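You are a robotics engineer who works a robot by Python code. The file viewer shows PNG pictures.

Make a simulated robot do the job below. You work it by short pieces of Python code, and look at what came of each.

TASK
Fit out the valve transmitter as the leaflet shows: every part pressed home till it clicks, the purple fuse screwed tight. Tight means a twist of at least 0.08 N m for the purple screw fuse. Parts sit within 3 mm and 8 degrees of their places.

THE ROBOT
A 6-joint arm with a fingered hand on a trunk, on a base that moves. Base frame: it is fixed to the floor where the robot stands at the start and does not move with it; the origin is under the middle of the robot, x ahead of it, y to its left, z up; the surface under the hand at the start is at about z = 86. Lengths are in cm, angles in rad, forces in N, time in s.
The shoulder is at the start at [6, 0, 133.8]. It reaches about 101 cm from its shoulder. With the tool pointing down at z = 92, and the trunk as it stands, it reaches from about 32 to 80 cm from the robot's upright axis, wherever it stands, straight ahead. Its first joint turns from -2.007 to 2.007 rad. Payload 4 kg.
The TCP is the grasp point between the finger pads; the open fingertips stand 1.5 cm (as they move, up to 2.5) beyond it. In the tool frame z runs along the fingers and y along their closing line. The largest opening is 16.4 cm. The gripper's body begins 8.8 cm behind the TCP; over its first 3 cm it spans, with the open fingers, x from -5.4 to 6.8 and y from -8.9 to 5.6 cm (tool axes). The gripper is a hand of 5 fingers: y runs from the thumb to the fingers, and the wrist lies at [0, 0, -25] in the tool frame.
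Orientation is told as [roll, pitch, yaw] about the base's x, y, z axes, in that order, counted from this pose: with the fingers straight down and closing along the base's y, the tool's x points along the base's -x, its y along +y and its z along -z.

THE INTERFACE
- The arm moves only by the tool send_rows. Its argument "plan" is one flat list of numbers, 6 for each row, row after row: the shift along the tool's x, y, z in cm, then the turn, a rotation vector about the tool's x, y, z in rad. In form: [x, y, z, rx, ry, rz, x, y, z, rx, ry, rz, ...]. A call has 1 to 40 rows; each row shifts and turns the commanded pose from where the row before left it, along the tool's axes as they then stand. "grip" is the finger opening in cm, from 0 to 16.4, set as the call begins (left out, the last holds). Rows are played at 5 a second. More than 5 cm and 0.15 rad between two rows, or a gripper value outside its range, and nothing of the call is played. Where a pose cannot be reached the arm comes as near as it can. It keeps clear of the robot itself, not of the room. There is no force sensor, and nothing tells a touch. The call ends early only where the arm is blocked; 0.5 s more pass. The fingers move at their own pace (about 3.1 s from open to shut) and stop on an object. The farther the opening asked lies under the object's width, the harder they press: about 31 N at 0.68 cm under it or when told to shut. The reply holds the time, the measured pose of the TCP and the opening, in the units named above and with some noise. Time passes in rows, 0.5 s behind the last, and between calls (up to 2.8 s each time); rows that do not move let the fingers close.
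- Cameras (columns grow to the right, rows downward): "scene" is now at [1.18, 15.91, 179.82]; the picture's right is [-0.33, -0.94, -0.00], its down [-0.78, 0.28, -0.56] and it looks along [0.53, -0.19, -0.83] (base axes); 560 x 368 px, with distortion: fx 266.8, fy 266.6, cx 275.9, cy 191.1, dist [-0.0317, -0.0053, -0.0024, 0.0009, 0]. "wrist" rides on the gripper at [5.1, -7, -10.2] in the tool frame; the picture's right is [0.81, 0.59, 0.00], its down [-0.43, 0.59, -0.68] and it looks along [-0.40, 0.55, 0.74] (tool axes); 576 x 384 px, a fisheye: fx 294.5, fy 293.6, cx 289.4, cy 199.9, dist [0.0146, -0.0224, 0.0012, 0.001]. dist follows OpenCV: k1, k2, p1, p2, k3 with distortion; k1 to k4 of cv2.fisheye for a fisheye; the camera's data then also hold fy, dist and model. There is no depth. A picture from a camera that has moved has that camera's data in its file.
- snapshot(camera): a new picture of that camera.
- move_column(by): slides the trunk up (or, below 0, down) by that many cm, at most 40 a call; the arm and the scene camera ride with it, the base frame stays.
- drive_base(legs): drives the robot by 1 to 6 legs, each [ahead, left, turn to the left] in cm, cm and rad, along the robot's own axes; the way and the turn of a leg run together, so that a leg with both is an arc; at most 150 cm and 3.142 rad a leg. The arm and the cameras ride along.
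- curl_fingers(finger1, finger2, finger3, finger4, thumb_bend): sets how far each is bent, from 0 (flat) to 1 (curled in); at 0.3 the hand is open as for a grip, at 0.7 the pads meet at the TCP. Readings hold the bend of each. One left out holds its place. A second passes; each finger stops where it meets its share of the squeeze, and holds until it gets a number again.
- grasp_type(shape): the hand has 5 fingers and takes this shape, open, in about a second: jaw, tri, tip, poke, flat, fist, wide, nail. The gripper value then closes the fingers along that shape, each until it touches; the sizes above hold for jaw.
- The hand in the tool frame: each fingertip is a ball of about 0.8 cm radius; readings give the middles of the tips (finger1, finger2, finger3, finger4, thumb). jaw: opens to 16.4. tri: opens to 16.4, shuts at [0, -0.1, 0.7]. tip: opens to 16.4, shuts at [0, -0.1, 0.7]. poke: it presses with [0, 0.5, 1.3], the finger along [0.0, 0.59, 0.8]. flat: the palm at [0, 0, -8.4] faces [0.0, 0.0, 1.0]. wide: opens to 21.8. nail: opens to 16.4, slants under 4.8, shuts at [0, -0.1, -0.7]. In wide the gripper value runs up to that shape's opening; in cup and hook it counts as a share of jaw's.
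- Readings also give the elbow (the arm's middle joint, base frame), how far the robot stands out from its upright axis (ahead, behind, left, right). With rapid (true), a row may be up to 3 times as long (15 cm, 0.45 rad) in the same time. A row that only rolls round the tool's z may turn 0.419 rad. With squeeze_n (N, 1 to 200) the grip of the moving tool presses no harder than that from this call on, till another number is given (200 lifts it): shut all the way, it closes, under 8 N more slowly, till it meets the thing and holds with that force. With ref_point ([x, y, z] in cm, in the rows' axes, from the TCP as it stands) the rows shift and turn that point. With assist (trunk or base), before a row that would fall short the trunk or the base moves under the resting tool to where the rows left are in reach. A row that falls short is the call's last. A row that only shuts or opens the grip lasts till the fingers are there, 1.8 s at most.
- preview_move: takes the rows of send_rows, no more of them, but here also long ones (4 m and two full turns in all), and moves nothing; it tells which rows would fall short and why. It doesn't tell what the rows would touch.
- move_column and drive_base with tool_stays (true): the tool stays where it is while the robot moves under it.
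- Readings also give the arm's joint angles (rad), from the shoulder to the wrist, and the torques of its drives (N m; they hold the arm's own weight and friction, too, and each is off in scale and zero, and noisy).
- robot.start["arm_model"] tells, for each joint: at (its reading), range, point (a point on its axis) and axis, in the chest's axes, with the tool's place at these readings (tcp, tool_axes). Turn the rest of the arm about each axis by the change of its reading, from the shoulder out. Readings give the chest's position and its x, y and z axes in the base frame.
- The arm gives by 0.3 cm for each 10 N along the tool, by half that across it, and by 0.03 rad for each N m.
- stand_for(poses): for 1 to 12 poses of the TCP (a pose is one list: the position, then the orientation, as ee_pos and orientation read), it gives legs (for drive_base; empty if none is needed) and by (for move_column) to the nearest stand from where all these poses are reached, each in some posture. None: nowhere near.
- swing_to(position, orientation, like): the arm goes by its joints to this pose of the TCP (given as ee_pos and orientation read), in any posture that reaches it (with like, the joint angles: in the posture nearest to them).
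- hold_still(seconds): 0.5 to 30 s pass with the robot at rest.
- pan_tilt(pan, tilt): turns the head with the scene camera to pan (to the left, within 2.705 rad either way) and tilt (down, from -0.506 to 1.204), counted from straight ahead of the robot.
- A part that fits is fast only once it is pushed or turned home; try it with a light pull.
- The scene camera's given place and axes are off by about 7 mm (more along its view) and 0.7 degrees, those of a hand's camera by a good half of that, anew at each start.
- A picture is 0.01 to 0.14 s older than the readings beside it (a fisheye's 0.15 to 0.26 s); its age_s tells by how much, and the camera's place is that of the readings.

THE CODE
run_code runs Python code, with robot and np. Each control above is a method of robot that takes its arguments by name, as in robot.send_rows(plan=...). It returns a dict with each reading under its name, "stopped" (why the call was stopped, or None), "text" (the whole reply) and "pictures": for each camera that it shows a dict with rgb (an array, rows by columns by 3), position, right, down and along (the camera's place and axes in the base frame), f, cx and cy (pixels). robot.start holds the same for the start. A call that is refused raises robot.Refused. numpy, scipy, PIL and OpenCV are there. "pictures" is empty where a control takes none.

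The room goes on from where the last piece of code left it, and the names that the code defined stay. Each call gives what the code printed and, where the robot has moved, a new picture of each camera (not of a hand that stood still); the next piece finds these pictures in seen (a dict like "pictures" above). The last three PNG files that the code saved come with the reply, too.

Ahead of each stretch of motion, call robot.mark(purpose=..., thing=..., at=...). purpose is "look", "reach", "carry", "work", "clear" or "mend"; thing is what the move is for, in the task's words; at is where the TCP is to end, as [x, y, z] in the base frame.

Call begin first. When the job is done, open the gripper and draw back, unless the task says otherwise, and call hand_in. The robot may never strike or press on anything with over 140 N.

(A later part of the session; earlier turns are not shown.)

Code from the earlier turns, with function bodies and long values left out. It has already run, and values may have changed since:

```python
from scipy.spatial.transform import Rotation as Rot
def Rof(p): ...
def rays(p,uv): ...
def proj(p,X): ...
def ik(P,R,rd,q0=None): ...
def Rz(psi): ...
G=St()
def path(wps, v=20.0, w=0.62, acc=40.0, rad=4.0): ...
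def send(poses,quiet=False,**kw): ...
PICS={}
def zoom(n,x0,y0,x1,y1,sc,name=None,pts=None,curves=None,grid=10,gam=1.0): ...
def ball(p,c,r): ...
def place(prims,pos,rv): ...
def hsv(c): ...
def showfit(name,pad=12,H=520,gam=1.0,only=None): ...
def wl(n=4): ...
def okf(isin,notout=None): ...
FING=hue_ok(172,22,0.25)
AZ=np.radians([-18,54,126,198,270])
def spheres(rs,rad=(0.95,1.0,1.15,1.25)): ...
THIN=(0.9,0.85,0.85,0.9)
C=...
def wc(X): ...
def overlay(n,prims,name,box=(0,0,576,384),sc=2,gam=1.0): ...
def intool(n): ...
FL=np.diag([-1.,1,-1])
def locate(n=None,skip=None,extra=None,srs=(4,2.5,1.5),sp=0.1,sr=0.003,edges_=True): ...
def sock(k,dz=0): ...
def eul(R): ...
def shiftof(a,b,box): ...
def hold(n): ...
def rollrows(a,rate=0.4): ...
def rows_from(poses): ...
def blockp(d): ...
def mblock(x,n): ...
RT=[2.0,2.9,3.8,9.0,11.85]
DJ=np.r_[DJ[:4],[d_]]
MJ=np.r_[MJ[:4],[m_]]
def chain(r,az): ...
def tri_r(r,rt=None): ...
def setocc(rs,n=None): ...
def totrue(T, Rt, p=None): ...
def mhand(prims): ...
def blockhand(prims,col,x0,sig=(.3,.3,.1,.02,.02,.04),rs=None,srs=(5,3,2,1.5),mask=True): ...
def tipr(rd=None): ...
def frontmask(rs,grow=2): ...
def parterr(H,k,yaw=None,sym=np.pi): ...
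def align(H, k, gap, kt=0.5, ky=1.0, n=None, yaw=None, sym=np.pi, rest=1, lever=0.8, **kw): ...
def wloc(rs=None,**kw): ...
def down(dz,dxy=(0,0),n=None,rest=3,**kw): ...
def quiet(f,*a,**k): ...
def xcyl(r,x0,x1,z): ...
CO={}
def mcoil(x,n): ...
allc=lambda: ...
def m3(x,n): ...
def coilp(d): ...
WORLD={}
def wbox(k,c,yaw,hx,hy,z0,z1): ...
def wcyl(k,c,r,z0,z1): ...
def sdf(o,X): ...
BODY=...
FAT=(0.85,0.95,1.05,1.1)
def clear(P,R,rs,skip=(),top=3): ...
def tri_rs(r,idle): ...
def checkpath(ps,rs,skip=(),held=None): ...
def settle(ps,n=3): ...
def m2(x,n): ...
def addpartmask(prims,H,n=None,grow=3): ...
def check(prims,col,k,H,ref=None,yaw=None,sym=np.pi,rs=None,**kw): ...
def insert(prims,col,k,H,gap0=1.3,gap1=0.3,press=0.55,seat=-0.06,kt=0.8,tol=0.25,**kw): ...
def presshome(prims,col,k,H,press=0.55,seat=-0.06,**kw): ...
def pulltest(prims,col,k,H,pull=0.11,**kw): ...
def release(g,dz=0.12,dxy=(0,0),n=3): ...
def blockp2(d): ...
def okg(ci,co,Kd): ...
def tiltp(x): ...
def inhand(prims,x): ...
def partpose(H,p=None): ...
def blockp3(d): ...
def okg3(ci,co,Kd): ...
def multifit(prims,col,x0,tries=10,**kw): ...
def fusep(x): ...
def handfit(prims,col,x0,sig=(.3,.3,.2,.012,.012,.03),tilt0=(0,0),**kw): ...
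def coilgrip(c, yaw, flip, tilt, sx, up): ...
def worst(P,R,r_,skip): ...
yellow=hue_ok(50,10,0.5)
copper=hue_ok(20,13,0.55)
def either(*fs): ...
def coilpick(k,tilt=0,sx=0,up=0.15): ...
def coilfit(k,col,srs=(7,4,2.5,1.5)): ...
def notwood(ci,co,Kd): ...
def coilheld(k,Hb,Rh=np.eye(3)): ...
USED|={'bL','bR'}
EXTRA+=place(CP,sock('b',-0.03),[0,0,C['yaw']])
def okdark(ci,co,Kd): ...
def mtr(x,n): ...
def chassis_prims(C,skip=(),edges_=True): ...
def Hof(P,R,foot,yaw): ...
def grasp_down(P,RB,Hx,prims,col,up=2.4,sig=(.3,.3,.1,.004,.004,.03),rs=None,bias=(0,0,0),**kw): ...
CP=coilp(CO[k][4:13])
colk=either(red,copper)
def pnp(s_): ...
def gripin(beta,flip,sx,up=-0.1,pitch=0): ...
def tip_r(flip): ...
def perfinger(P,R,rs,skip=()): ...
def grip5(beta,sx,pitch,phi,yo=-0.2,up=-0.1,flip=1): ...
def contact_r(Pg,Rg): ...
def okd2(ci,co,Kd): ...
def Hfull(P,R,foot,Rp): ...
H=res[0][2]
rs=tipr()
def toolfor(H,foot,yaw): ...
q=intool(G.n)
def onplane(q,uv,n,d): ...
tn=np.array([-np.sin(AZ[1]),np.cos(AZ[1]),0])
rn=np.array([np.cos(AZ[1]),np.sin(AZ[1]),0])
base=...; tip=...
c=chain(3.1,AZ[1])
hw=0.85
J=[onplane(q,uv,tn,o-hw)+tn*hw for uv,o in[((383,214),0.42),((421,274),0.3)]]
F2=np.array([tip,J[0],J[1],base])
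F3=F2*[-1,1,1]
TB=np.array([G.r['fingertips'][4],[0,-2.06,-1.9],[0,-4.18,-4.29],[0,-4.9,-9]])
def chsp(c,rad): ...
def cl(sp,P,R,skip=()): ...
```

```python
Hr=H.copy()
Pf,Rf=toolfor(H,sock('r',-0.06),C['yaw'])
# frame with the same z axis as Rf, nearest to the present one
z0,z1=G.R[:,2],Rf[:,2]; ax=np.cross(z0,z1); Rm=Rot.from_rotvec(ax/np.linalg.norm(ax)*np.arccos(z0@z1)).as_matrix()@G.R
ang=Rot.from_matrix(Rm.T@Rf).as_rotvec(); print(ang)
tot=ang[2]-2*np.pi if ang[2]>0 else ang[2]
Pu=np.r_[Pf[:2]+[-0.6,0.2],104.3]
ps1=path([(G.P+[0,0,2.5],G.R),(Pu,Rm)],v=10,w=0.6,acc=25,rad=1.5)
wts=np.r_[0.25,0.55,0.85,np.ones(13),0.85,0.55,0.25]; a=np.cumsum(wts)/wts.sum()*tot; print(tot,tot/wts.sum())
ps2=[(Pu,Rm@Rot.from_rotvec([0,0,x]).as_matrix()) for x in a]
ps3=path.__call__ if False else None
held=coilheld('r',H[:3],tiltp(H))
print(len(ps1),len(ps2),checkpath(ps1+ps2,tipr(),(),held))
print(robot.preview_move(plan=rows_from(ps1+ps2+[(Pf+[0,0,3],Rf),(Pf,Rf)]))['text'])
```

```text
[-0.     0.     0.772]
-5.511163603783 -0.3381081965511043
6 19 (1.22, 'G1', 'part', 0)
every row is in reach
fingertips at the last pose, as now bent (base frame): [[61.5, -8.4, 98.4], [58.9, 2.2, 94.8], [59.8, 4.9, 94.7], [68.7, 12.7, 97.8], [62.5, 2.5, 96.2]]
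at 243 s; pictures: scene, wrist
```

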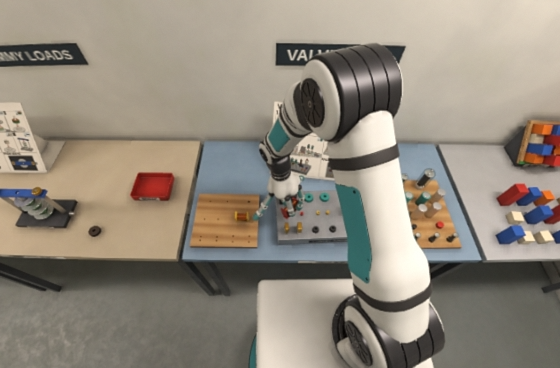

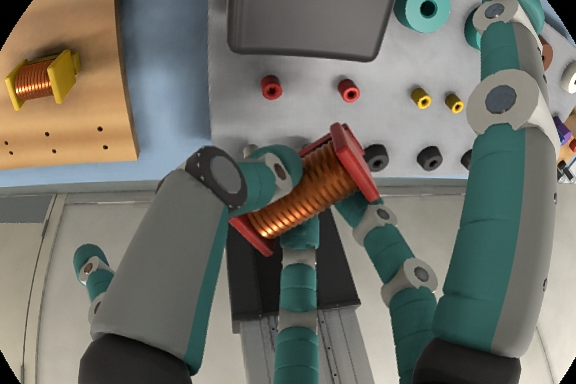

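```python
robot.mark(purpose='mend',thing='red coil',at=list(Pf))
P0,R0s=G.P.copy(),G.R.copy(); G.P,G.R=Pu,Rf
ps3=path([(Pf+[0,0,3.0],Rf)],v=9,acc=20); G.P,G.R=P0,R0s
print(checkpath(ps1+ps2+ps3,tipr(),(),held))
send(settle(ps1+ps2+ps3,3))
G.ref=G.r
H=check(CP,colk,'r',H,tilt0=H[3:5],sig=(.3,.3,.2,.04,.03,.04)); print(G.r['fingertips'],G.r['bend'])
showfit('a.png',H=500,gam=0.7)
overlay(G.n,G.vis,'b.png',sc=2)
```

```text
(1.22, 'G1', 'part', 0)
t 249.6 ee [61.84, 2.84, 99.66] [-0.167, 0.06, 1.248] err [0.02 0.14 0.18] [-5. -7.  3.] grip 9.81 q [-0.29, 0.586, 0.0, 2.203, -0.464, 0.23, -2.429]
w90 H [-0.389  1.426  3.087 -0.127 -0.057  3.127] n 184 613 | foot-socket [0.275 0.101 3.182] tilt/yaw [-0.013 -0.031  0.008] | P-cmd [0.27 0.12 0.31] F [0. 0. 0.] grip 9.81
[[10.82, -3.57, -0.82], [1.38, 2.91, 1.42], [-1.46, 2.85, 1.4], [-11.49, -3.74, -1.29], [-0.04, -0.67, 0.43]] [0.08, 0.56, 0.56, 0.0, 0.69]
at 250 s; pictures: scene, wrist, a.png, b.png
```

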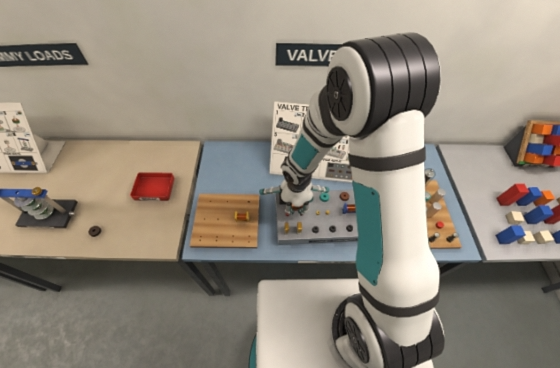

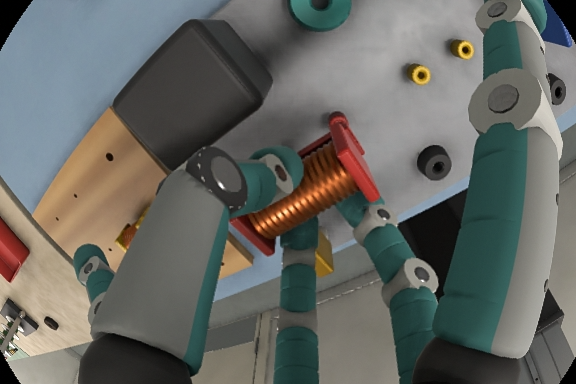

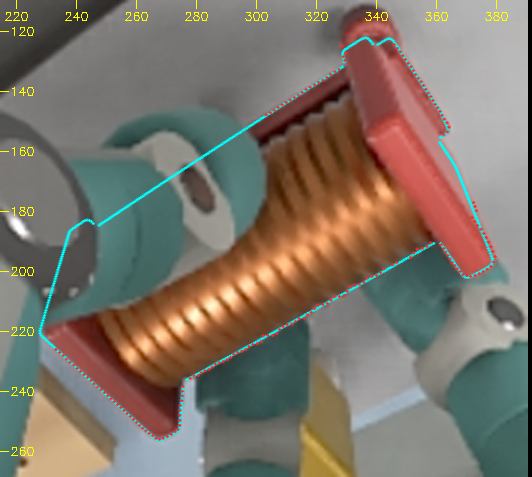

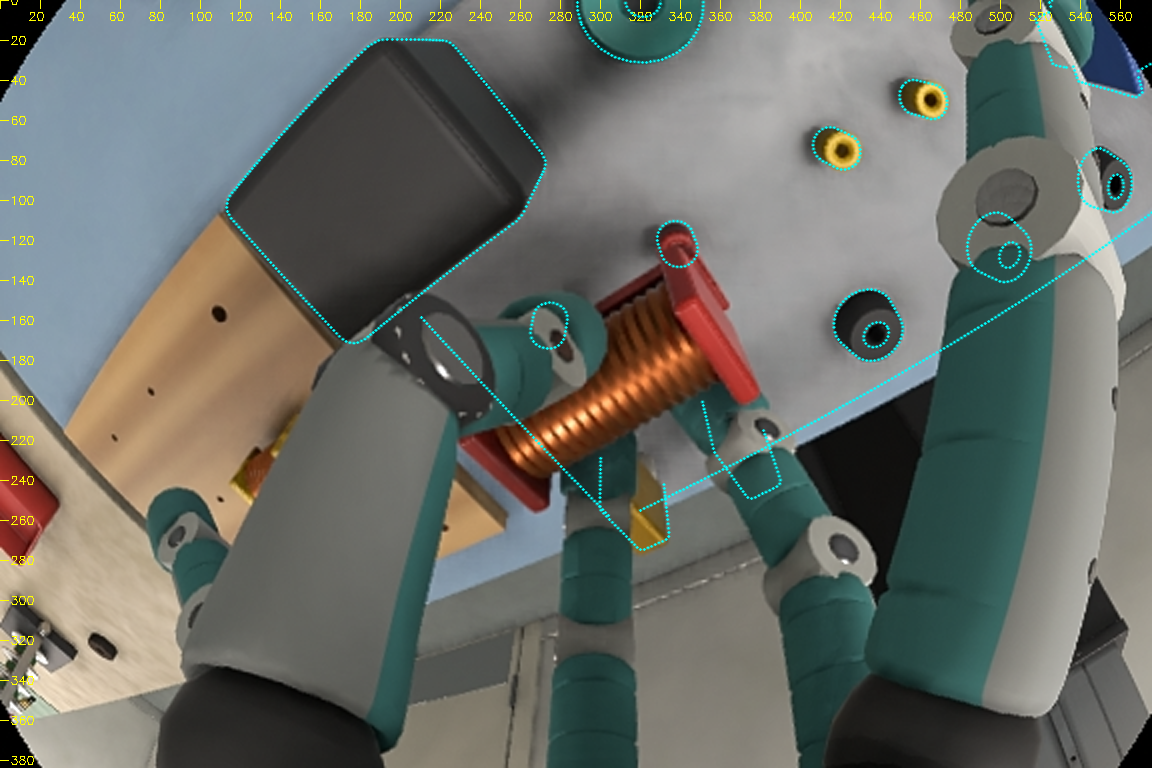

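```python
kw=dict(tilt0=None,sig=(.3,.3,.2,.04,.03,.04))
H,ok=insert(CP,colk,'r',H,kt=0.9,**kw); print(ok,G.r['fingertips'],G.r['joint angles'])
showfit('a.png',H=500,gam=0.7)
```

```text
w91 H [-0.379  1.393  3.074 -0.12  -0.056  3.127] n 188 638 | foot-socket [ 0.01  -0.081  1.198] tilt/yaw [-0.003 -0.008 -0.002] | P-cmd [0.25 0.05 0.19] F [0. 0. 0.] grip 9.81
w92 H [-0.384  1.384  3.08  -0.112 -0.055  3.128] n 197 623 | foot-socket [ 0.032 -0.009  0.375] tilt/yaw [-0.005 -0.019 -0.004] | P-cmd [0.26 0.03 0.27] F [-0.8 -0.2  1.6] grip 9.81
True [[10.82, -3.57, -0.82], [1.38, 2.91, 1.42], [-1.51, 2.92, 1.37], [-11.49, -3.74, -1.29], [-0.04, -0.67, 0.43]] [-0.279, 0.667, 0.0, 2.164, -0.44, 0.215, -2.452]
at 252 s; pictures: scene, wrist, a.png
```

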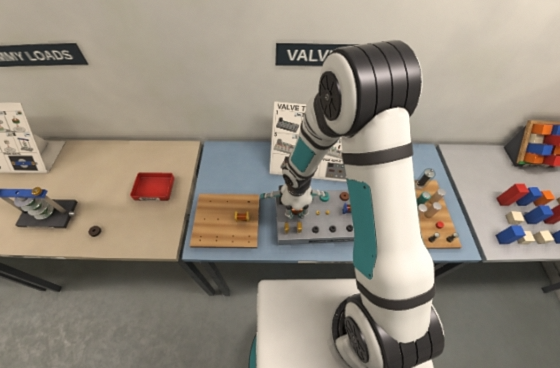

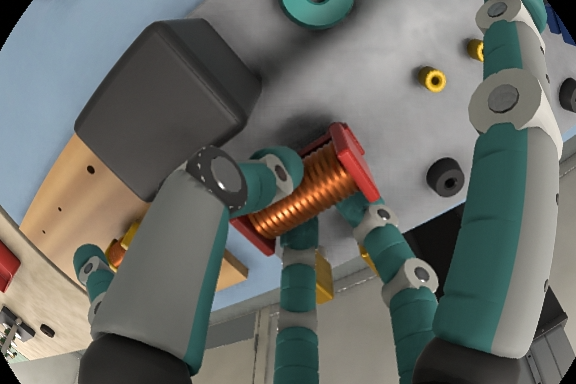

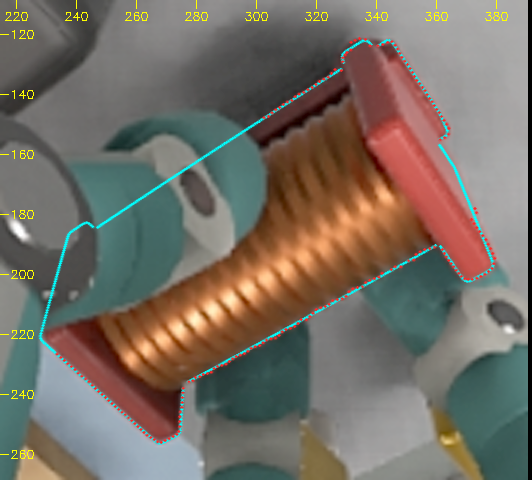

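```python
robot.mark(purpose='work',thing='red coil',at=list(G.P-[0,0,0.9]))
H=presshome(CP,colk,'r',H,press=0.5,**kw); print(G.r['fingertips'],G.r['bend'])
showfit('a.png',H=500,gam=0.7)
```

```text
w93 H [-0.358  1.412  2.96  -0.127 -0.057  3.125] n 197 632 | foot-socket [0.06  0.009 0.105] tilt/yaw [ 0.002 -0.001  0.001] | P-cmd [0.35 0.06 0.82] F [ -1.9   2.9 -16.6] grip 9.81
[[10.82, -3.57, -0.82], [1.39, 2.76, 1.46], [-1.43, 2.77, 1.36], [-11.49, -3.74, -1.29], [-0.04, -0.67, 0.43]] [0.08, 0.56, 0.56, 0.0, 0.69]
at 254 s; pictures: scene, wrist, a.png
```

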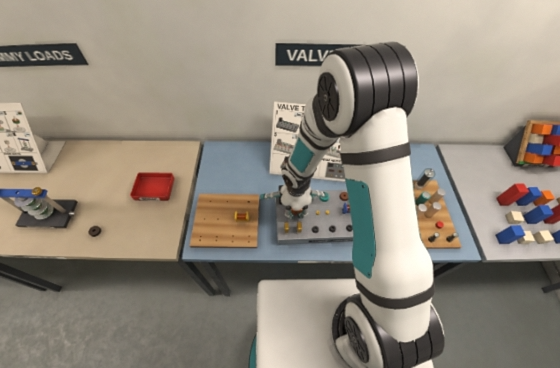

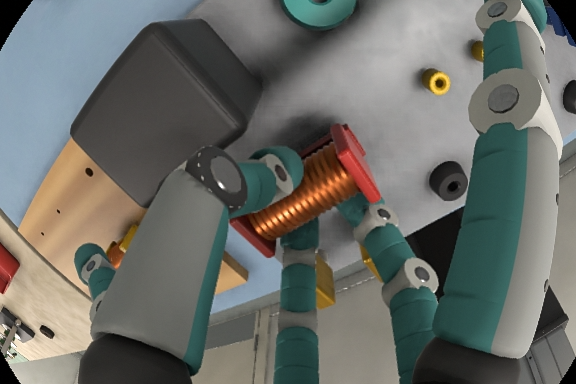

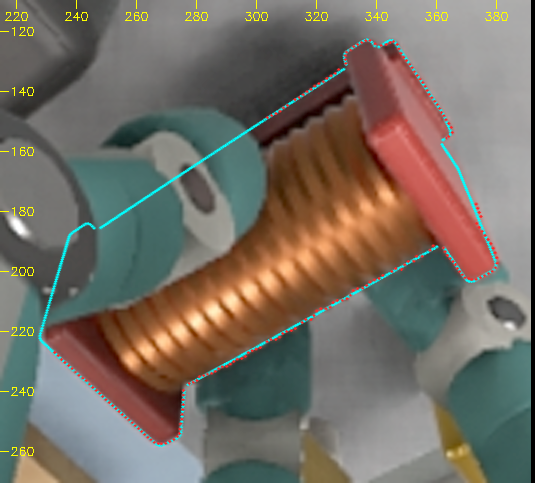

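```python
print(G.free,G.defl)
H=pulltest(CP,colk,'r',H,pull=0.16,**kw); print(G.r['fingertips'],G.r['bend'])
showfit('a.png',H=500,gam=0.7)
```

```text
[0.263 0.033 0.272] [0.351 0.056 0.818]
w94 H [-0.371  1.328  3.12  -0.127 -0.056  3.124] n 180 632 | foot-socket [ 0.064 -0.007  0.114] tilt/yaw [ 0.    -0.005  0.001] | P-cmd [0.24 0.07 0.2 ] F [-3.3  1.3  5.3] grip 9.79
pull: give -0.07, part rose 0.01
[[10.82, -3.57, -0.82], [1.39, 2.76, 1.46], [-1.43, 2.77, 1.36], [-11.81, -3.76, -1.67], [0.06, -0.85, 0.65]] [0.08, 0.56, 0.56, 0.0, 0.69]
at 255 s; pictures: scene, wrist, a.png
```

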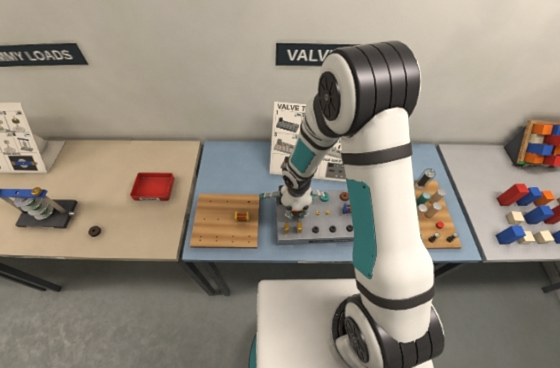

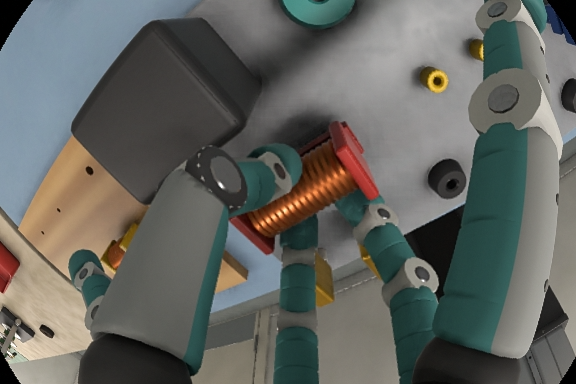

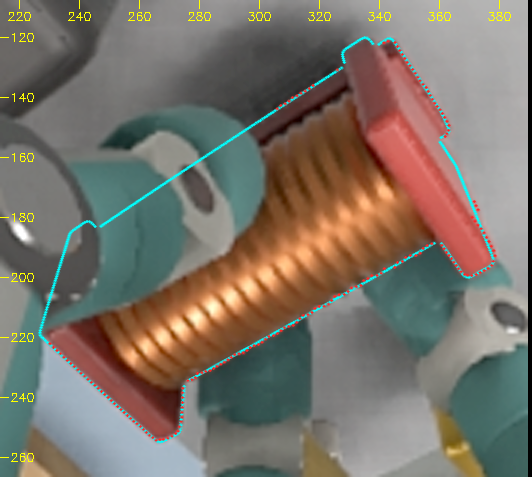

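```python
X,Rp=partpose(H); print(X,wc(X))
robot.mark(purpose='clear',thing='red coil',at=list(G.P+[0,0,7]))
G.r=robot.curl_fingers(finger2=0.515,finger3=0.515,thumb_bend=0.672); print(G.r['fingertips'],G.r['bend'])
p=wl(); zoom(G.n,200,100,420,300,5,'a.png',gam=0.8)
```

```text
[61.076  3.178 93.434] [-14.588  -0.191   1.314]
[[11.15, -3.63, -0.96], [2.51, 3.71, 1.13], [-2.56, 3.7, 1.04], [-11.81, -3.76, -1.67], [-0.01, -1.32, 0.71]] [0.01, 0.51, 0.51, 0.0, 0.67]
at 257 s; pictures: scene, wrist, a.png
```

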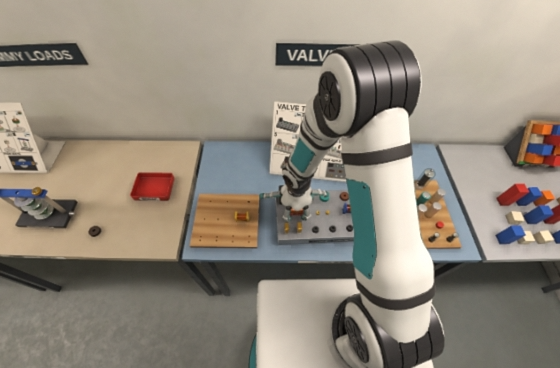

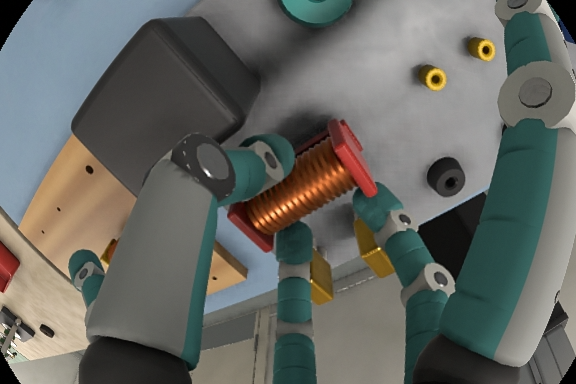

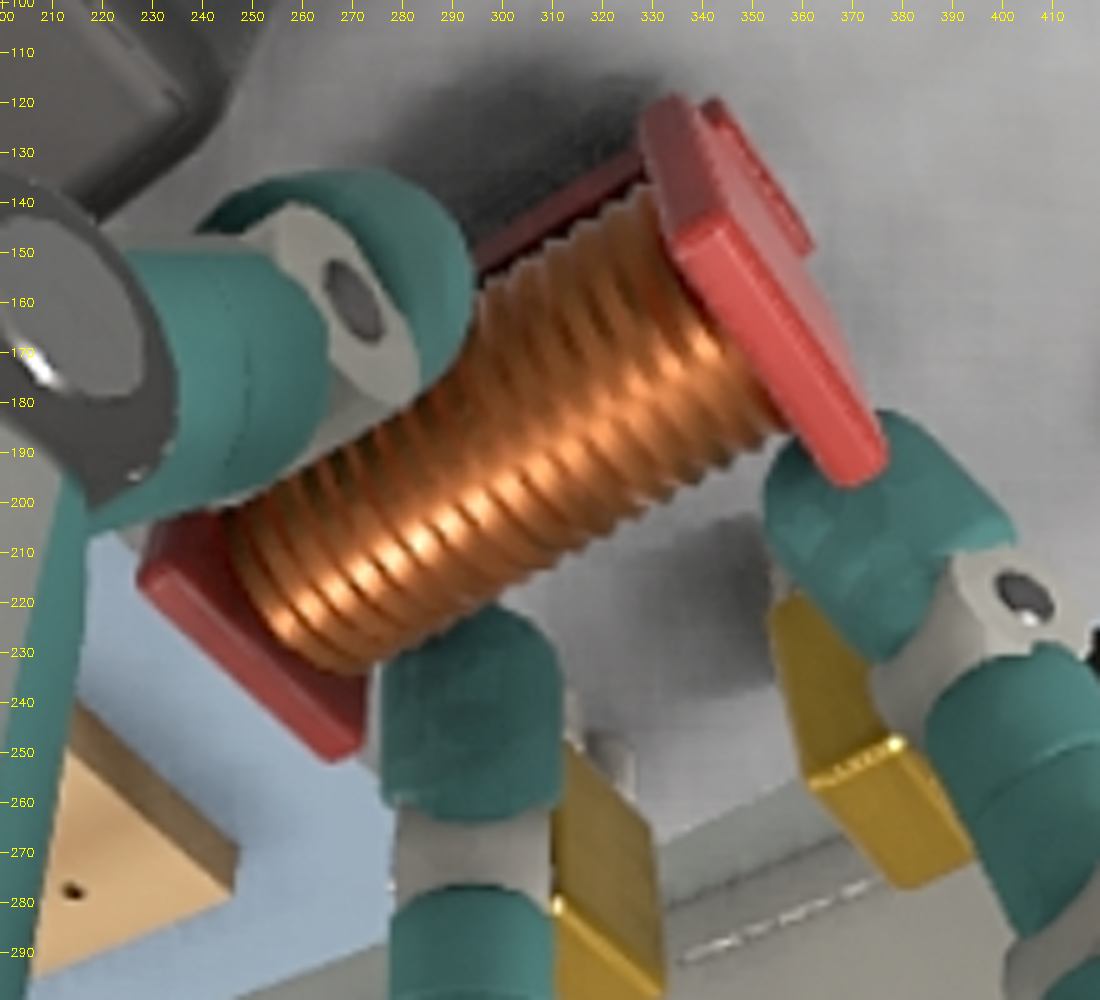

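```python
setocc(tipr()); H=handfit(CP,colk,H,**kw); addpartmask(CP,H); quiet(locate,srs=(6,4,2.5,1.5)); print(parterr(H,'r'))
def addcoil(k,foot):
    pr=place(coilp(CO[k][4:13]),foot,[0,0,C['yaw']]); EXTRA.extend(pr); USED.update({k+'L',k+'R'})
    wbox('COIL'+k,foot,C['yaw'],CO[k][4]+0.23,1.49,93,foot[2]+3.87); WORLD.pop('coil'+k,None); return pr
print([ (k,X.mean(0).round(2)) for k,X in EXTRA[-4:]], WORLD['COILb'], sock('b'))
def roll_path(wps,v=20.,w=1.4,acc=40.,rad=4.): return path(wps,v,w,acc,rad)
def chain_paths(*fs):
    P0,R0s=G.P.copy(),G.R.copy(); out=[]
    for f in fs:
        out+=f(); G.P,G.R=out[-1]
    G.P,G.R=P0,R0s; return out
Py,Ry=coilpick('y',0,0,-0.1); print(Py,eul(Ry))
Rv=Rz(eul(G.R)[2])
wps=[(G.P+[0,0,3.2],G.R),(G.P+[0.3,1.5,6.0],Rv),(np.r_[(G.P[:2]+Py[:2])/2,102.3],Rz(-0.33)),(Py+[0,0,9.5],Rz(-1.75)),(Py+[0,0,4.2],Ry)]
ps=path(wps,v=14,w=0.7,acc=30,rad=3)
print(len(ps),checkpath(ps[4:],tri_rs(3.5,9.5),()),checkpath(ps[4:],tri_rs(3.5,11.8),()))
print([round(Rot.from_matrix(a[1].T@b[1]).magnitude(),3) for a,b in zip(ps,ps[1:])]); print([p_[0].round(1)[2] for p_ in ps])
```

```text
fit [-0.384  1.276  3.239 -0.131 -0.053  3.122] sd [0.008 0.012 0.011 0.005 0.003 0.004] n [198] rms 0.28
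(array([0.06 , 0.001, 0.081]), array([-0.004, -0.002, -0.   ]))
[('hull', array([ 55.45, -14.25,  95.68])), ('hull', array([ 53.18, -21.35,  95.68])), ('hull', array([ 54.32, -17.8 ,  93.7 ])), ('hull', array([ 54.32, -17.8 ,  95.68]))] ('box', array([ 54.316, -17.801]), np.float64(-1.8796799408122737), 3.98, 1.5, 93, 97.15) [ 54.316 -17.801  93.32 ]
[68.053 21.468 90.639] [ 0.     0.    -1.922]
28 (-1.06, 'trafo', 4, 0) (-1.06, 'trafo', 4, 0)
[0.0, 0.082, 0.095, 0.139, 0.139, 0.139, 0.139, 0.139, 0.139, 0.139, 0.139, 0.139, 0.139, 0.139, 0.139, 0.139, 0.139, 0.139, 0.139, 0.139, 0.139, 0.139, 0.139, 0.136, 0.088, 0.058, 0.019]
[np.float64(97.1), np.float64(98.9), np.float64(101.4), np.float64(102.5), np.float64(102.5), np.float64(102.5), np.float64(102.4), np.float64(102.4), np.float64(102.4), np.float64(102.4), np.float64(102.4), np.float64(102.4), np.float64(102.3), np.float64(102.3), np.float64(102.2), np.float64(102.0), np.float64(101.8), np.float64(101.6), np.float64(101.4), np.float64(101.2), np.float64(101.0), np.float64(100.8), np.float64(100.5), np.float64(100.3), np.float64(99.5), np.float64(97.2), np.float64(95.4), np.float64(94.8)]
at 257 s; pictures: none, as the robot has not moved
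```

```python
addcoil('r',sock('r',0.02))
ps=path([(G.P+[0,0,3.3],G.R),(G.P+[0.1,0.8,5.6],Rv)],v=9,w=0.6,acc=25,rad=1.0); send(ps)
robot.mark(purpose='reach',thing='yellow coil',at=list(Py))
ps=path([(np.r_[(G.P[:2]+Py[:2])/2,102.0],Rz(-0.33)),(Py+[0,0,8.5],Rz(-1.7)),(Py+[0,0,4.2],Ry)],v=12,w=0.7,acc=30,rad=3)
print(len(ps),checkpath(ps,tri_rs(3.5,9.5),()),checkpath(ps,tri_rs(3.5,11.8),()))
send(settle(ps,3),grip=5.4); print(G.r['shape'],G.r['fingertips'])
p=wl(); setocc(tipr()); x=coilfit('y',yellow); showfit('a.png')
```

```text
t 258.1 ee [61.72, 3.44, 102.33] [-0.01, 0.01, 1.248] err [-0.01  0.01  0.21] [-13.  -6.   9.] grip 10.01 q [-0.253, 0.555, 0.0, 2.119, -0.021, 0.461, -2.887]
25 (1.26, 'trafo', 3, 17) (2.04, 'trafo', 3, 18)
t 263.7 ee [67.9, 21.62, 94.82] [0.006, -0.004, -1.919] err [-0.15  0.15 -0.02] [-6. -4.  3.] grip 5.37 q [-0.614, 0.855, 0.0, 1.798, -0.012, 0.483, 0.634]
tri [[11.21, -3.61, -1.16], [2.0, 2.82, 0.58], [-1.99, 2.83, 0.61], [-11.31, -3.7, -1.07], [-0.06, -3.47, 0.69]]
fit [67.849 21.476 87.786 -1.926  2.366  0.511  1.483  3.87   0.228  0.889  0.821  1.33   2.386] sd [0.014 0.017 0.029 0.004 0.    0.    0.    0.    0.    0.    0.    0.    0.   ] n [110] rms 0.27
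at 264 s; pictures: scene, wrist, a.png
```

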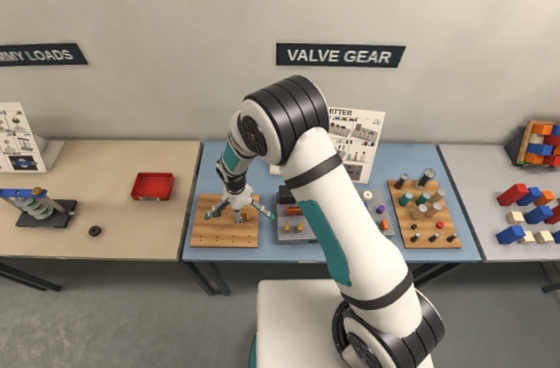

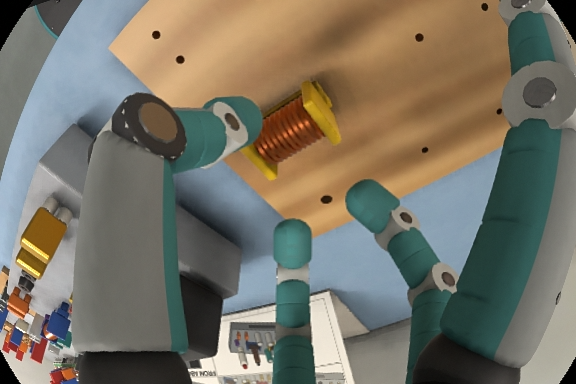

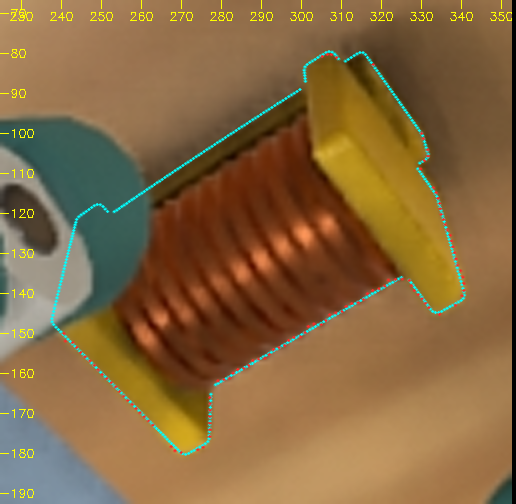

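```python
CP=coilp(CO['y'][4:13]); colk=either(yellow,copper)
Py,Ry=coilpick('y',0,0,-0.12); Hx=Hof(Py,Ry,CO['y'][:3],CO['y'][3]); print(Py,Hx)
print(perfinger(Py,Ry,tipr(),('coily',)))
H,d=grasp_down(Py,Ry,Hx,CP,colk,ok=okf(colk,FING)); showfit('a.png'); print(G.r['fingertips'])
```

```text
[68.037 21.406 90.752] [-0.    -0.2    2.966  0.     0.     0.   ]
[(18.26, 'chassis'), (14.09, 'chassis'), (8.61, 'chassis'), (1.05, 'chassis'), (12.18, 'chassis'), (9.2, 'trafo'), (19.15, 'chassis')]
fit [ 0.021 -0.216  3.015  0.    -0.001 -0.002] sd [0.01  0.017 0.017 0.004 0.003 0.004] n [103] rms 0.30
off [ 0.02 -0.02  0.05]
[[11.21, -3.61, -1.16], [2.0, 2.82, 0.58], [-1.99, 2.83, 0.61], [-11.31, -3.7, -1.07], [-0.06, -3.47, 0.69]]
at 265 s; pictures: scene, wrist, a.png
```

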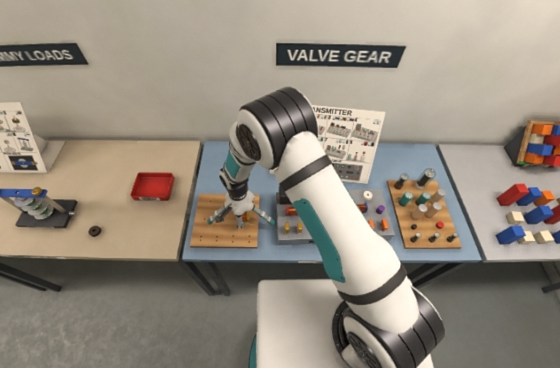

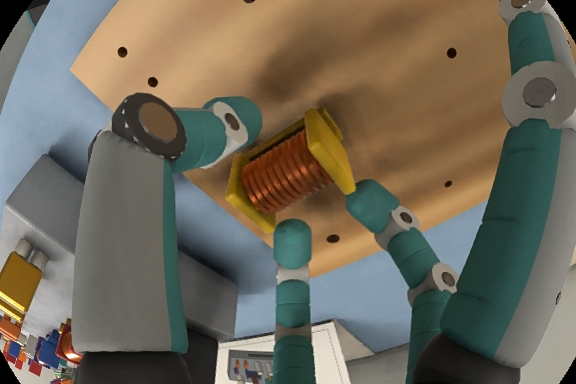

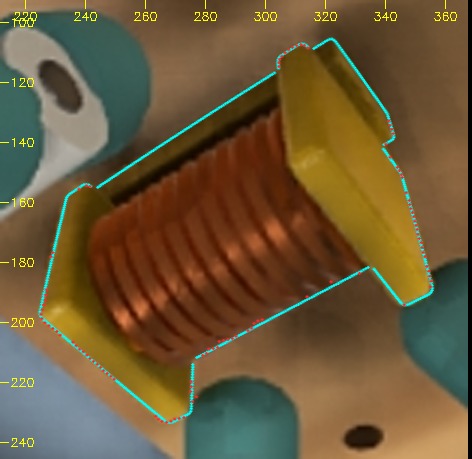

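```python
send([(G.P-[0,0,0.15],G.R)]*5,grip=0,squeeze_n=20,quiet=True); print(G.r['grip_width'],G.r['fingertips'])
p=wl(); setocc(tipr()); H=handfit(CP,colk,H-[0,0,0.15,0,0,0],sig=(.3,.3,.2,.03,.02,.03),srs=(5,3,1.5),ok=okf(colk,FING)); print('axis',H[:3]+tiltp(H)@FL@[0,0,2.386]); showfit('a.png')
```

```text
2.82 [[11.31, -3.72, -1.08], [1.15, 1.87, 0.71], [-1.31, 1.88, 0.65], [-11.31, -3.7, -1.07], [-0.01, -2.11, 0.65]]
fit [-0.045 -0.055  2.935  0.009 -0.023 -0.035] sd [0.021 0.056 0.022 0.016 0.01  0.012] n [63] rms 0.32
axis [ 0.009 -0.034  0.55 ]
at 267 s; pictures: scene, wrist, a.png
```

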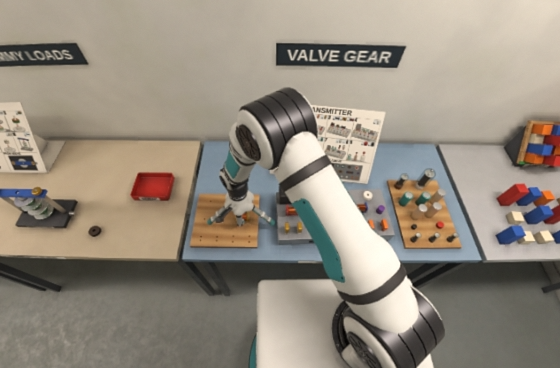

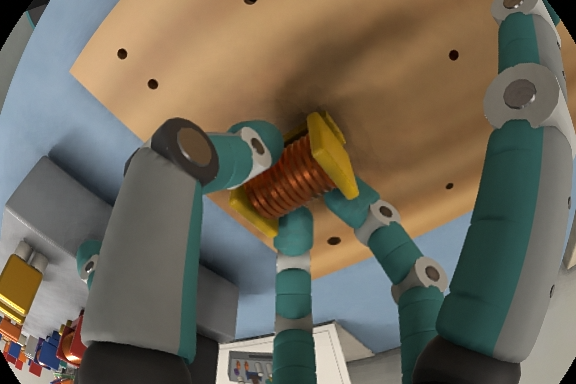

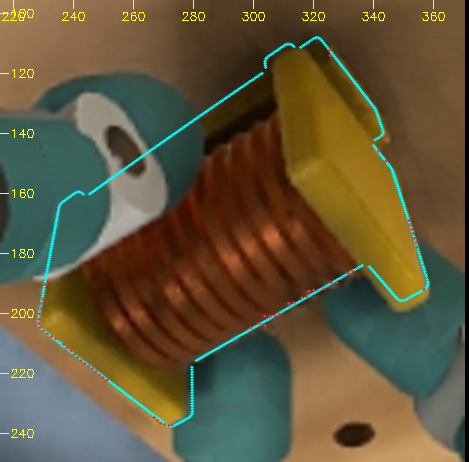

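```python
H=multifit(CP,colk,H,sig=(.3,.3,.2,.02,.012,.02),srs=(5,3,1.5),ok=okf(colk)); print(H.round(3))
Pf,Rf=toolfor(np.r_[H[:3],0,0,0],sock('y',0),C['yaw'])
robot.mark(purpose='carry',thing='yellow coil',at=list(Pf))
held=coilheld('y',H[:3]); WORLD.pop('coily',None)
ps=chain_paths(lambda:path([(G.P+[0,0,2.2],G.R),(G.P+[0,0,8],G.R),(np.r_[G.P[:2]*0.72+Pf[:2]*0.28,103.3],Rf),(np.r_[Pf[:2],103.0],Rf),(Pf+[0,0,3.0],Rf)],v=17,acc=22,rad=4))
print(len(ps),checkpath(ps,tipr(),(),held),perfinger(Pf,Rf,tipr(),('syL','syR')),perfinger(Pf,Rf,tri_rs(3.2,9.5),('syL','syR')))
print([p_[0].round(1).tolist() for p_ in ps])
```

```text
[ 0.037  0.019  2.904  0.003  0.014 -0.018]
17 (1.0, 'chassis', 3, 0) [(1.12, 'G2'), (2.61, 'chassis'), (2.61, 'chassis'), (1.31, 'COILb'), (2.48, 'chassis'), (8.05, 'COILr'), (9.45, 'G2')] [(0.46, 'COILr'), (2.61, 'chassis'), (2.53, 'st2'), (0.46, 'COILb'), (2.48, 'chassis'), (8.05, 'COILr'), (9.45, 'G2')]
[[68.2, 21.3, 90.9], [68.2, 21.3, 92.1], [68.2, 21.3, 94.2], [68.1, 21.2, 97.0], [67.6, 19.7, 99.4], [66.6, 17.0, 101.1], [65.6, 14.3, 102.5], [64.5, 11.3, 103.2], [63.4, 8.3, 103.2], [62.2, 5.2, 103.2], [61.1, 2.1, 103.1], [59.9, -1.0, 103.1], [58.8, -4.1, 103.0], [57.9, -6.5, 102.6], [57.8, -6.8, 100.9], [57.8, -6.8, 99.6], [57.8, -6.8, 99.2]]
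at 267 s; pictures: none, as the robot has not moved
```

```python
ps=path([(G.P+[0,0,2.2],G.R),(G.P+[0,0,8],G.R),(np.r_[G.P[:2]*0.72+Pf[:2]*0.28,103.3],Rf),(np.r_[Pf[:2],103.0],Rf),(Pf+[0,0,3.0],Rf)],v=17,acc=16,rad=4)
send(settle(ps,3)); G.ref=G.r
kw=dict(sig=(.3,.3,.2,.025,.015,.03))
H=check(CP,colk,'y',H,**kw); print(G.r['fingertips'])
showfit('a.png',H=500,gam=0.7); overlay(G.n,G.vis,'b.png',sc=2);
```

```text
t 271.2 ee [57.75, -6.79, 99.41] [0.005, -0.003, -1.879] err [-0.04  0.06  0.19] [-4. -4.  1.] grip 2.6 q [0.005, 0.607, 0.0, 2.15, -0.005, 0.377, -0.033]
w99 H [ 0.061 -0.046  2.794 -0.017  0.013 -0.023] n 191 1127 | foot-socket [-0.015  0.263  3.282] tilt/yaw [ 0.003 -0.03   0.022] | P-cmd [0.01 0.23 0.17] F [0. 0. 0.] grip 2.6
[[9.85, -3.17, -0.04], [1.2, 1.71, 0.56], [-1.05, 1.75, 0.52], [-8.87, -2.91, 0.52], [0.04, -1.83, 0.7]]
at 271 s; pictures: scene, wrist, a.png, b.png
```

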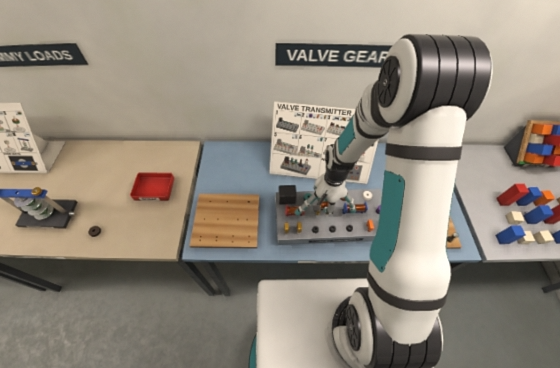

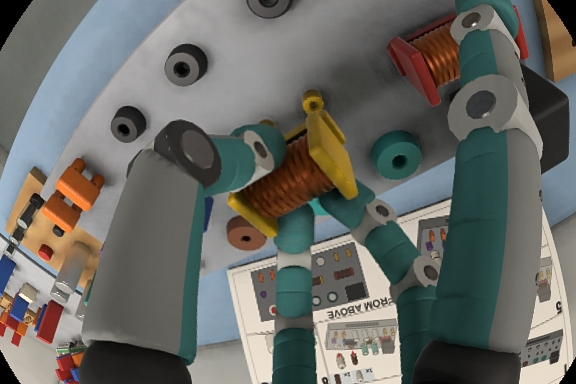

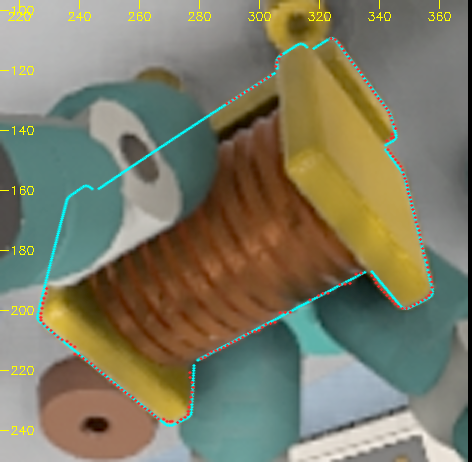

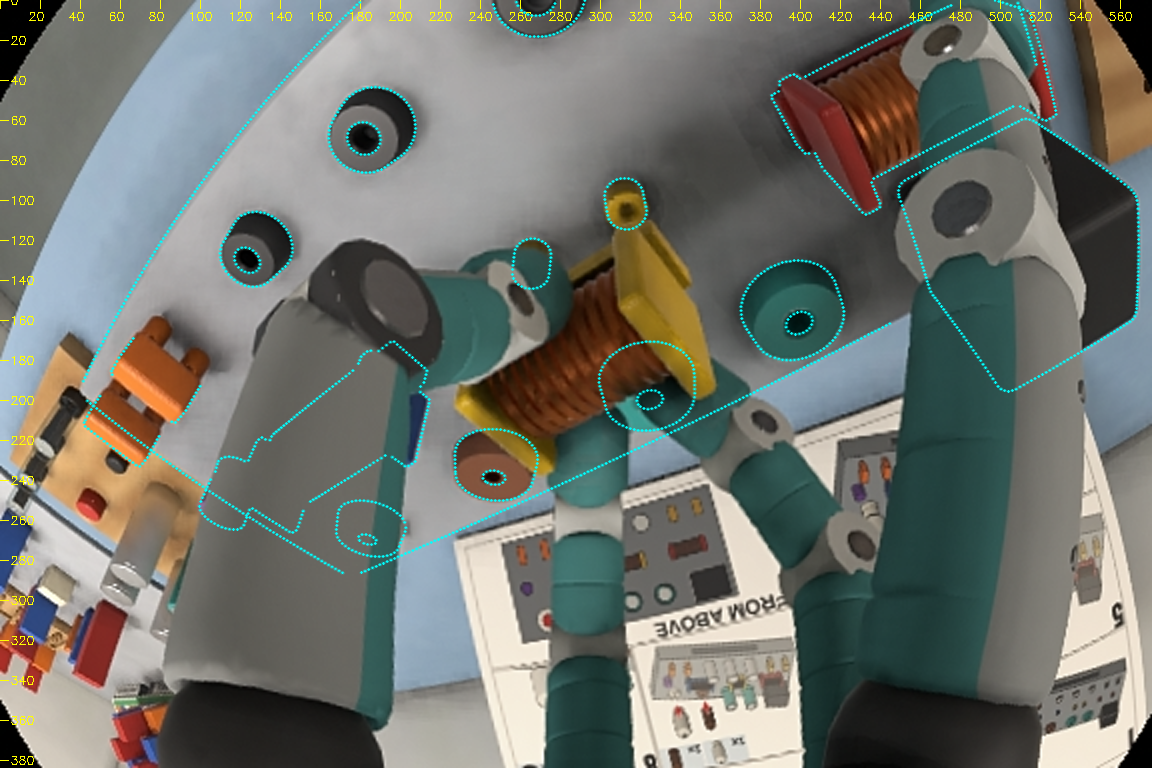

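```python
kw=dict(sig=(.3,.3,.2,.025,.015,.03),tilt0=None)
Pf,Rf=toolfor(H,sock('y',0),C['yaw']); print(perfinger(Pf,Rf,tipr(),('syL','syR')))
H,ok=insert(CP,colk,'y',H,kt=0.8,**kw); print(ok)
if ok:
    robot.mark(purpose='work',thing='yellow coil',at=list(G.P-[0,0,0.9]))
    H=presshome(CP,colk,'y',H,press=0.5,**kw)
print(G.r['fingertips']); showfit('a.png',H=500,gam=0.7)
```

```text
[(0.35, 'COILr'), (2.46, 'chassis'), (2.49, 'chassis'), (0.48, 'COILb'), (2.4, 'chassis'), (7.85, 'COILr'), (9.29, 'G2')]
w100 H [ 0.028 -0.032  2.832 -0.023  0.007 -0.017] n 194 1230 | foot-socket [-0.058 -0.071  1.347] tilt/yaw [-0.006 -0.01  -0.001] | P-cmd [-0.05  0.19  0.26] F [0. 0. 0.] grip 2.63
w101 H [ 0.071 -0.058  2.852 -0.013  0.025 -0.018] n 196 1270 | foot-socket [-0.05   0.008  0.275] tilt/yaw [ 0.016 -0.006  0.001] | P-cmd [-0.08  0.15  0.25] F [-1.2 -0.2  1.4] grip 2.58
True
w102 H [ 0.067 -0.085  2.764 -0.01   0.021 -0.022] n 199 1277 | foot-socket [-0.023  0.055  0.073] tilt/yaw [ 0.012 -0.003  0.004] | P-cmd [-0.04  0.19  0.8 ] F [  0.5  -1.4 -15. ] grip 2.61
[[9.85, -3.17, -0.04], [1.21, 1.56, 0.46], [-1.2, 1.65, 0.47], [-8.87, -2.91, 0.52], [0.0, -1.97, 0.69]]
at 276 s; pictures: scene, wrist, a.png
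```

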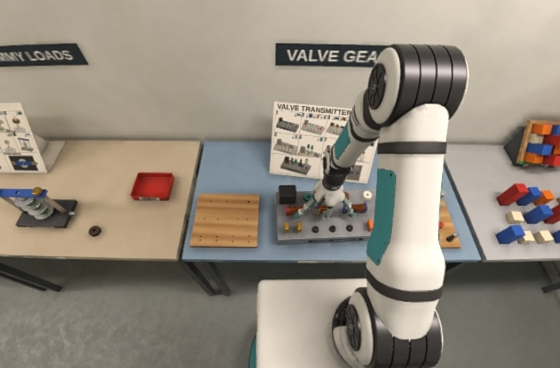

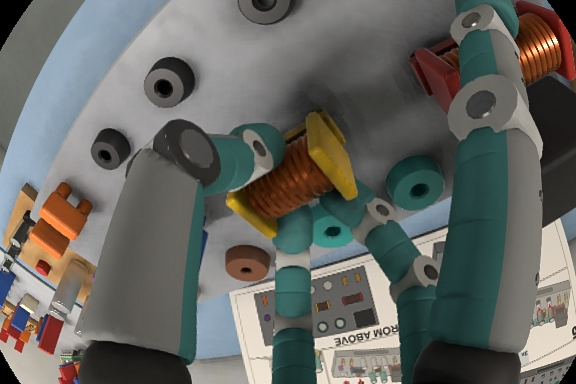

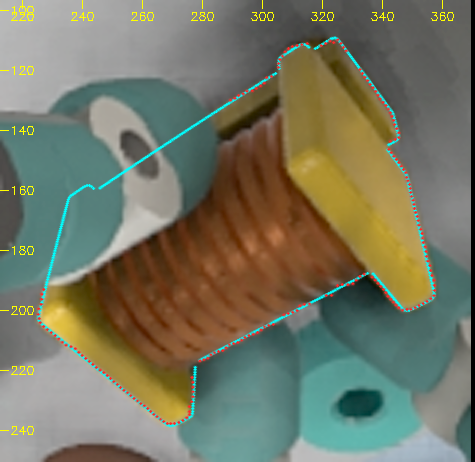

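```python
H=pulltest(CP,colk,'y',H,pull=0.17,**kw); print(G.r['fingertips'])
```

```text
w103 H [ 0.063 -0.041  2.89  -0.018  0.02  -0.026] n 197 1281 | foot-socket [-0.003  0.044  0.071] tilt/yaw [ 0.009 -0.009  0.008] | P-cmd [-0.05  0.2   0.13] F [-3.6 -0.   3.7] grip 2.55
pull: give -0.12, part rose -0.00
[[9.85, -3.17, -0.04], [1.29, 1.58, 0.6], [-1.19, 1.64, 0.61], [-8.87, -2.91, 0.52], [0.02, -1.92, 0.7]]
at 277 s; pictures: scene, wrist
```

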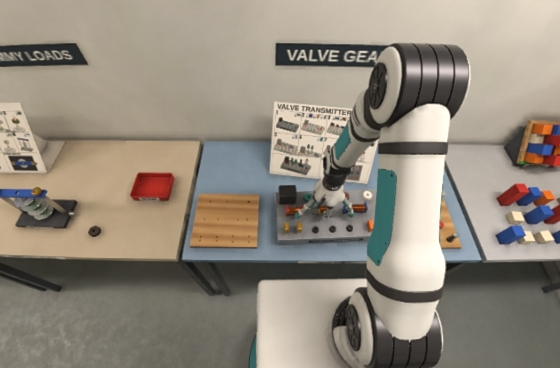

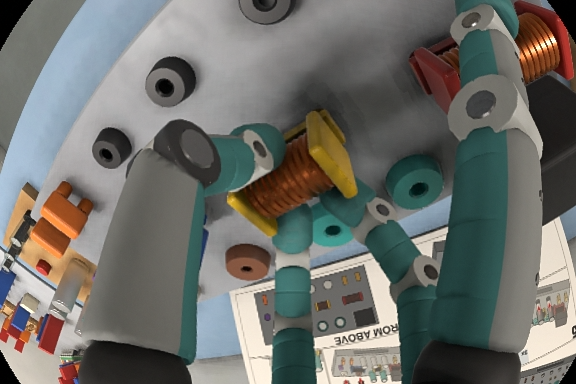

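```python
Hy=H.copy()
T0=np.array([[48,-42,92],[38,-34,90],[60,-42,95],[54,-50,95],[36,-48,90]])
for n,p in PICS.items():
    if 'position' not in p: continue
    d=(T0-np.array(p['position']))@Rof(p)
    if (d[:,2]<=0).any(): continue
    uv=proj(p,T0); Hh,Ww=p['rgb'].shape[:2]
    if ((uv[:,0]>0)&(uv[:,0]<Ww)&(uv[:,1]>0)&(uv[:,1]<Hh)).sum()>=4: print(n,np.round(p['position'],0),'dist %.0f'%np.linalg.norm(d[0]),uv[0].round())
```

```text
s1 [ 20.  26. 180.] dist 115 [415. 206.]
w1 [ 17. -42. 124.] dist 45 [164. 181.]
s2 [ 20.  27. 180.] dist 115 [415. 206.]
s3 [ 20.  27. 180.] dist 115 [416. 206.]
s4 [ 20.  27. 180.] dist 115 [416. 206.]
s0 [  1.  16. 180.] dist 115 [366. 183.]
w0 [ 21. -47. 124.] dist 42 [148. 148.]
w14 [ 55. -20. 105.] dist 26 [339. 288.]
s14 [ 20.  26. 180.] dist 115 [415. 206.]
s15 [ 20.  27. 180.] dist 115 [415. 206.]
w19 [ 50. -19. 105.] dist 26 [223. 282.]
s20 [ 20.  26. 180.] dist 115 [415. 206.]
w22 [ 50. -19. 105.] dist 26 [242. 289.]
w25 [ 46. -21. 105.] dist 25 [143. 251.]
w26 [ 51. -19. 105.] dist 26 [257. 290.]
w55 [ 72.  43. 105.] dist 90 [503. 347.]
w56 [ 72.  43. 100.] dist 89 [510. 365.]
w57 [ 63.  14. 108.] dist 60 [488. 318.]
w58 [ 62.  13. 107.] dist 59 [484. 326.]
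w59 [ 62.  14. 106.] dist 59 [487. 331.]
w60 [ 62.  14. 106.] dist 59 [487. 332.]
w61 [ 62.  14. 106.] dist 59 [487. 331.]
w62 [ 63.  13. 107.] dist 59 [491. 324.]
w63 [ 62.  13. 106.] dist 59 [492. 328.]
w64 [ 62.  13. 106.] dist 59 [493. 330.]
w65 [ 62.  13. 106.] dist 59 [493. 330.]
w66 [ 68.  32. 104.] dist 78 [506. 344.]
w67 [68. 32. 99.] dist 77 [513. 362.]
w68 [ 52. -20. 107.] dist 27 [469. 211.]
w69 [ 52. -20. 106.] dist 26 [473. 227.]
w70 [ 52. -20. 105.] dist 26 [477. 234.]
w71 [ 52. -20. 105.] dist 26 [479. 236.]
w72 [ 52. -20. 105.] dist 26 [478. 235.]
w75 [ 49. -11. 109.] dist 35 [114. 255.]
w76 [ 49. -11. 108.] dist 35 [111. 263.]
w77 [ 49. -11. 107.] dist 34 [108. 268.]
w78 [ 49. -11. 106.] dist 34 [107. 273.]
w79 [ 49. -11. 106.] dist 34 [108. 272.]
w80 [ 66.  40. 106.] dist 86 [ 39. 324.]
w81 [ 67.  40. 100.] dist 85 [ 37. 345.]
w82 [ 55.  11. 108.] dist 56 [ 62. 293.]
s82 [ 20.  27. 180.] dist 115 [415. 206.]
w83 [ 55.  11. 108.] dist 56 [ 62. 292.]
s_r [ 20.  27. 180.] dist 115 [416. 206.]
w96 [ 63.  28. 105.] dist 73 [ 46. 328.]
w97 [ 63.  28. 101.] dist 72 [ 42. 346.]
w98 [ 63.  28. 100.] dist 72 [ 42. 347.]
w99 [ 53.   0. 109.] dist 46 [ 85. 276.]
w100 [ 53.  -0. 107.] dist 45 [ 85. 288.]
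w101 [ 53.  -0. 106.] dist 44 [ 82. 295.]
w102 [ 53.  -0. 106.] dist 44 [ 81. 296.]
w103 [ 53.  -0. 106.] dist 44 [ 82. 295.]
at 277 s; pictures: none, as the robot has not moved
```

```python
zoom('w0',40,30,300,240,5,'a.png',grid=20)
zoom('w1',50,60,310,280,5,'b.png',grid=20)
zoom('s20',380,160,470,260,10,'c.png',grid=10);
```

```text
at 277 s; pictures: a.png, b.png, c.png
```

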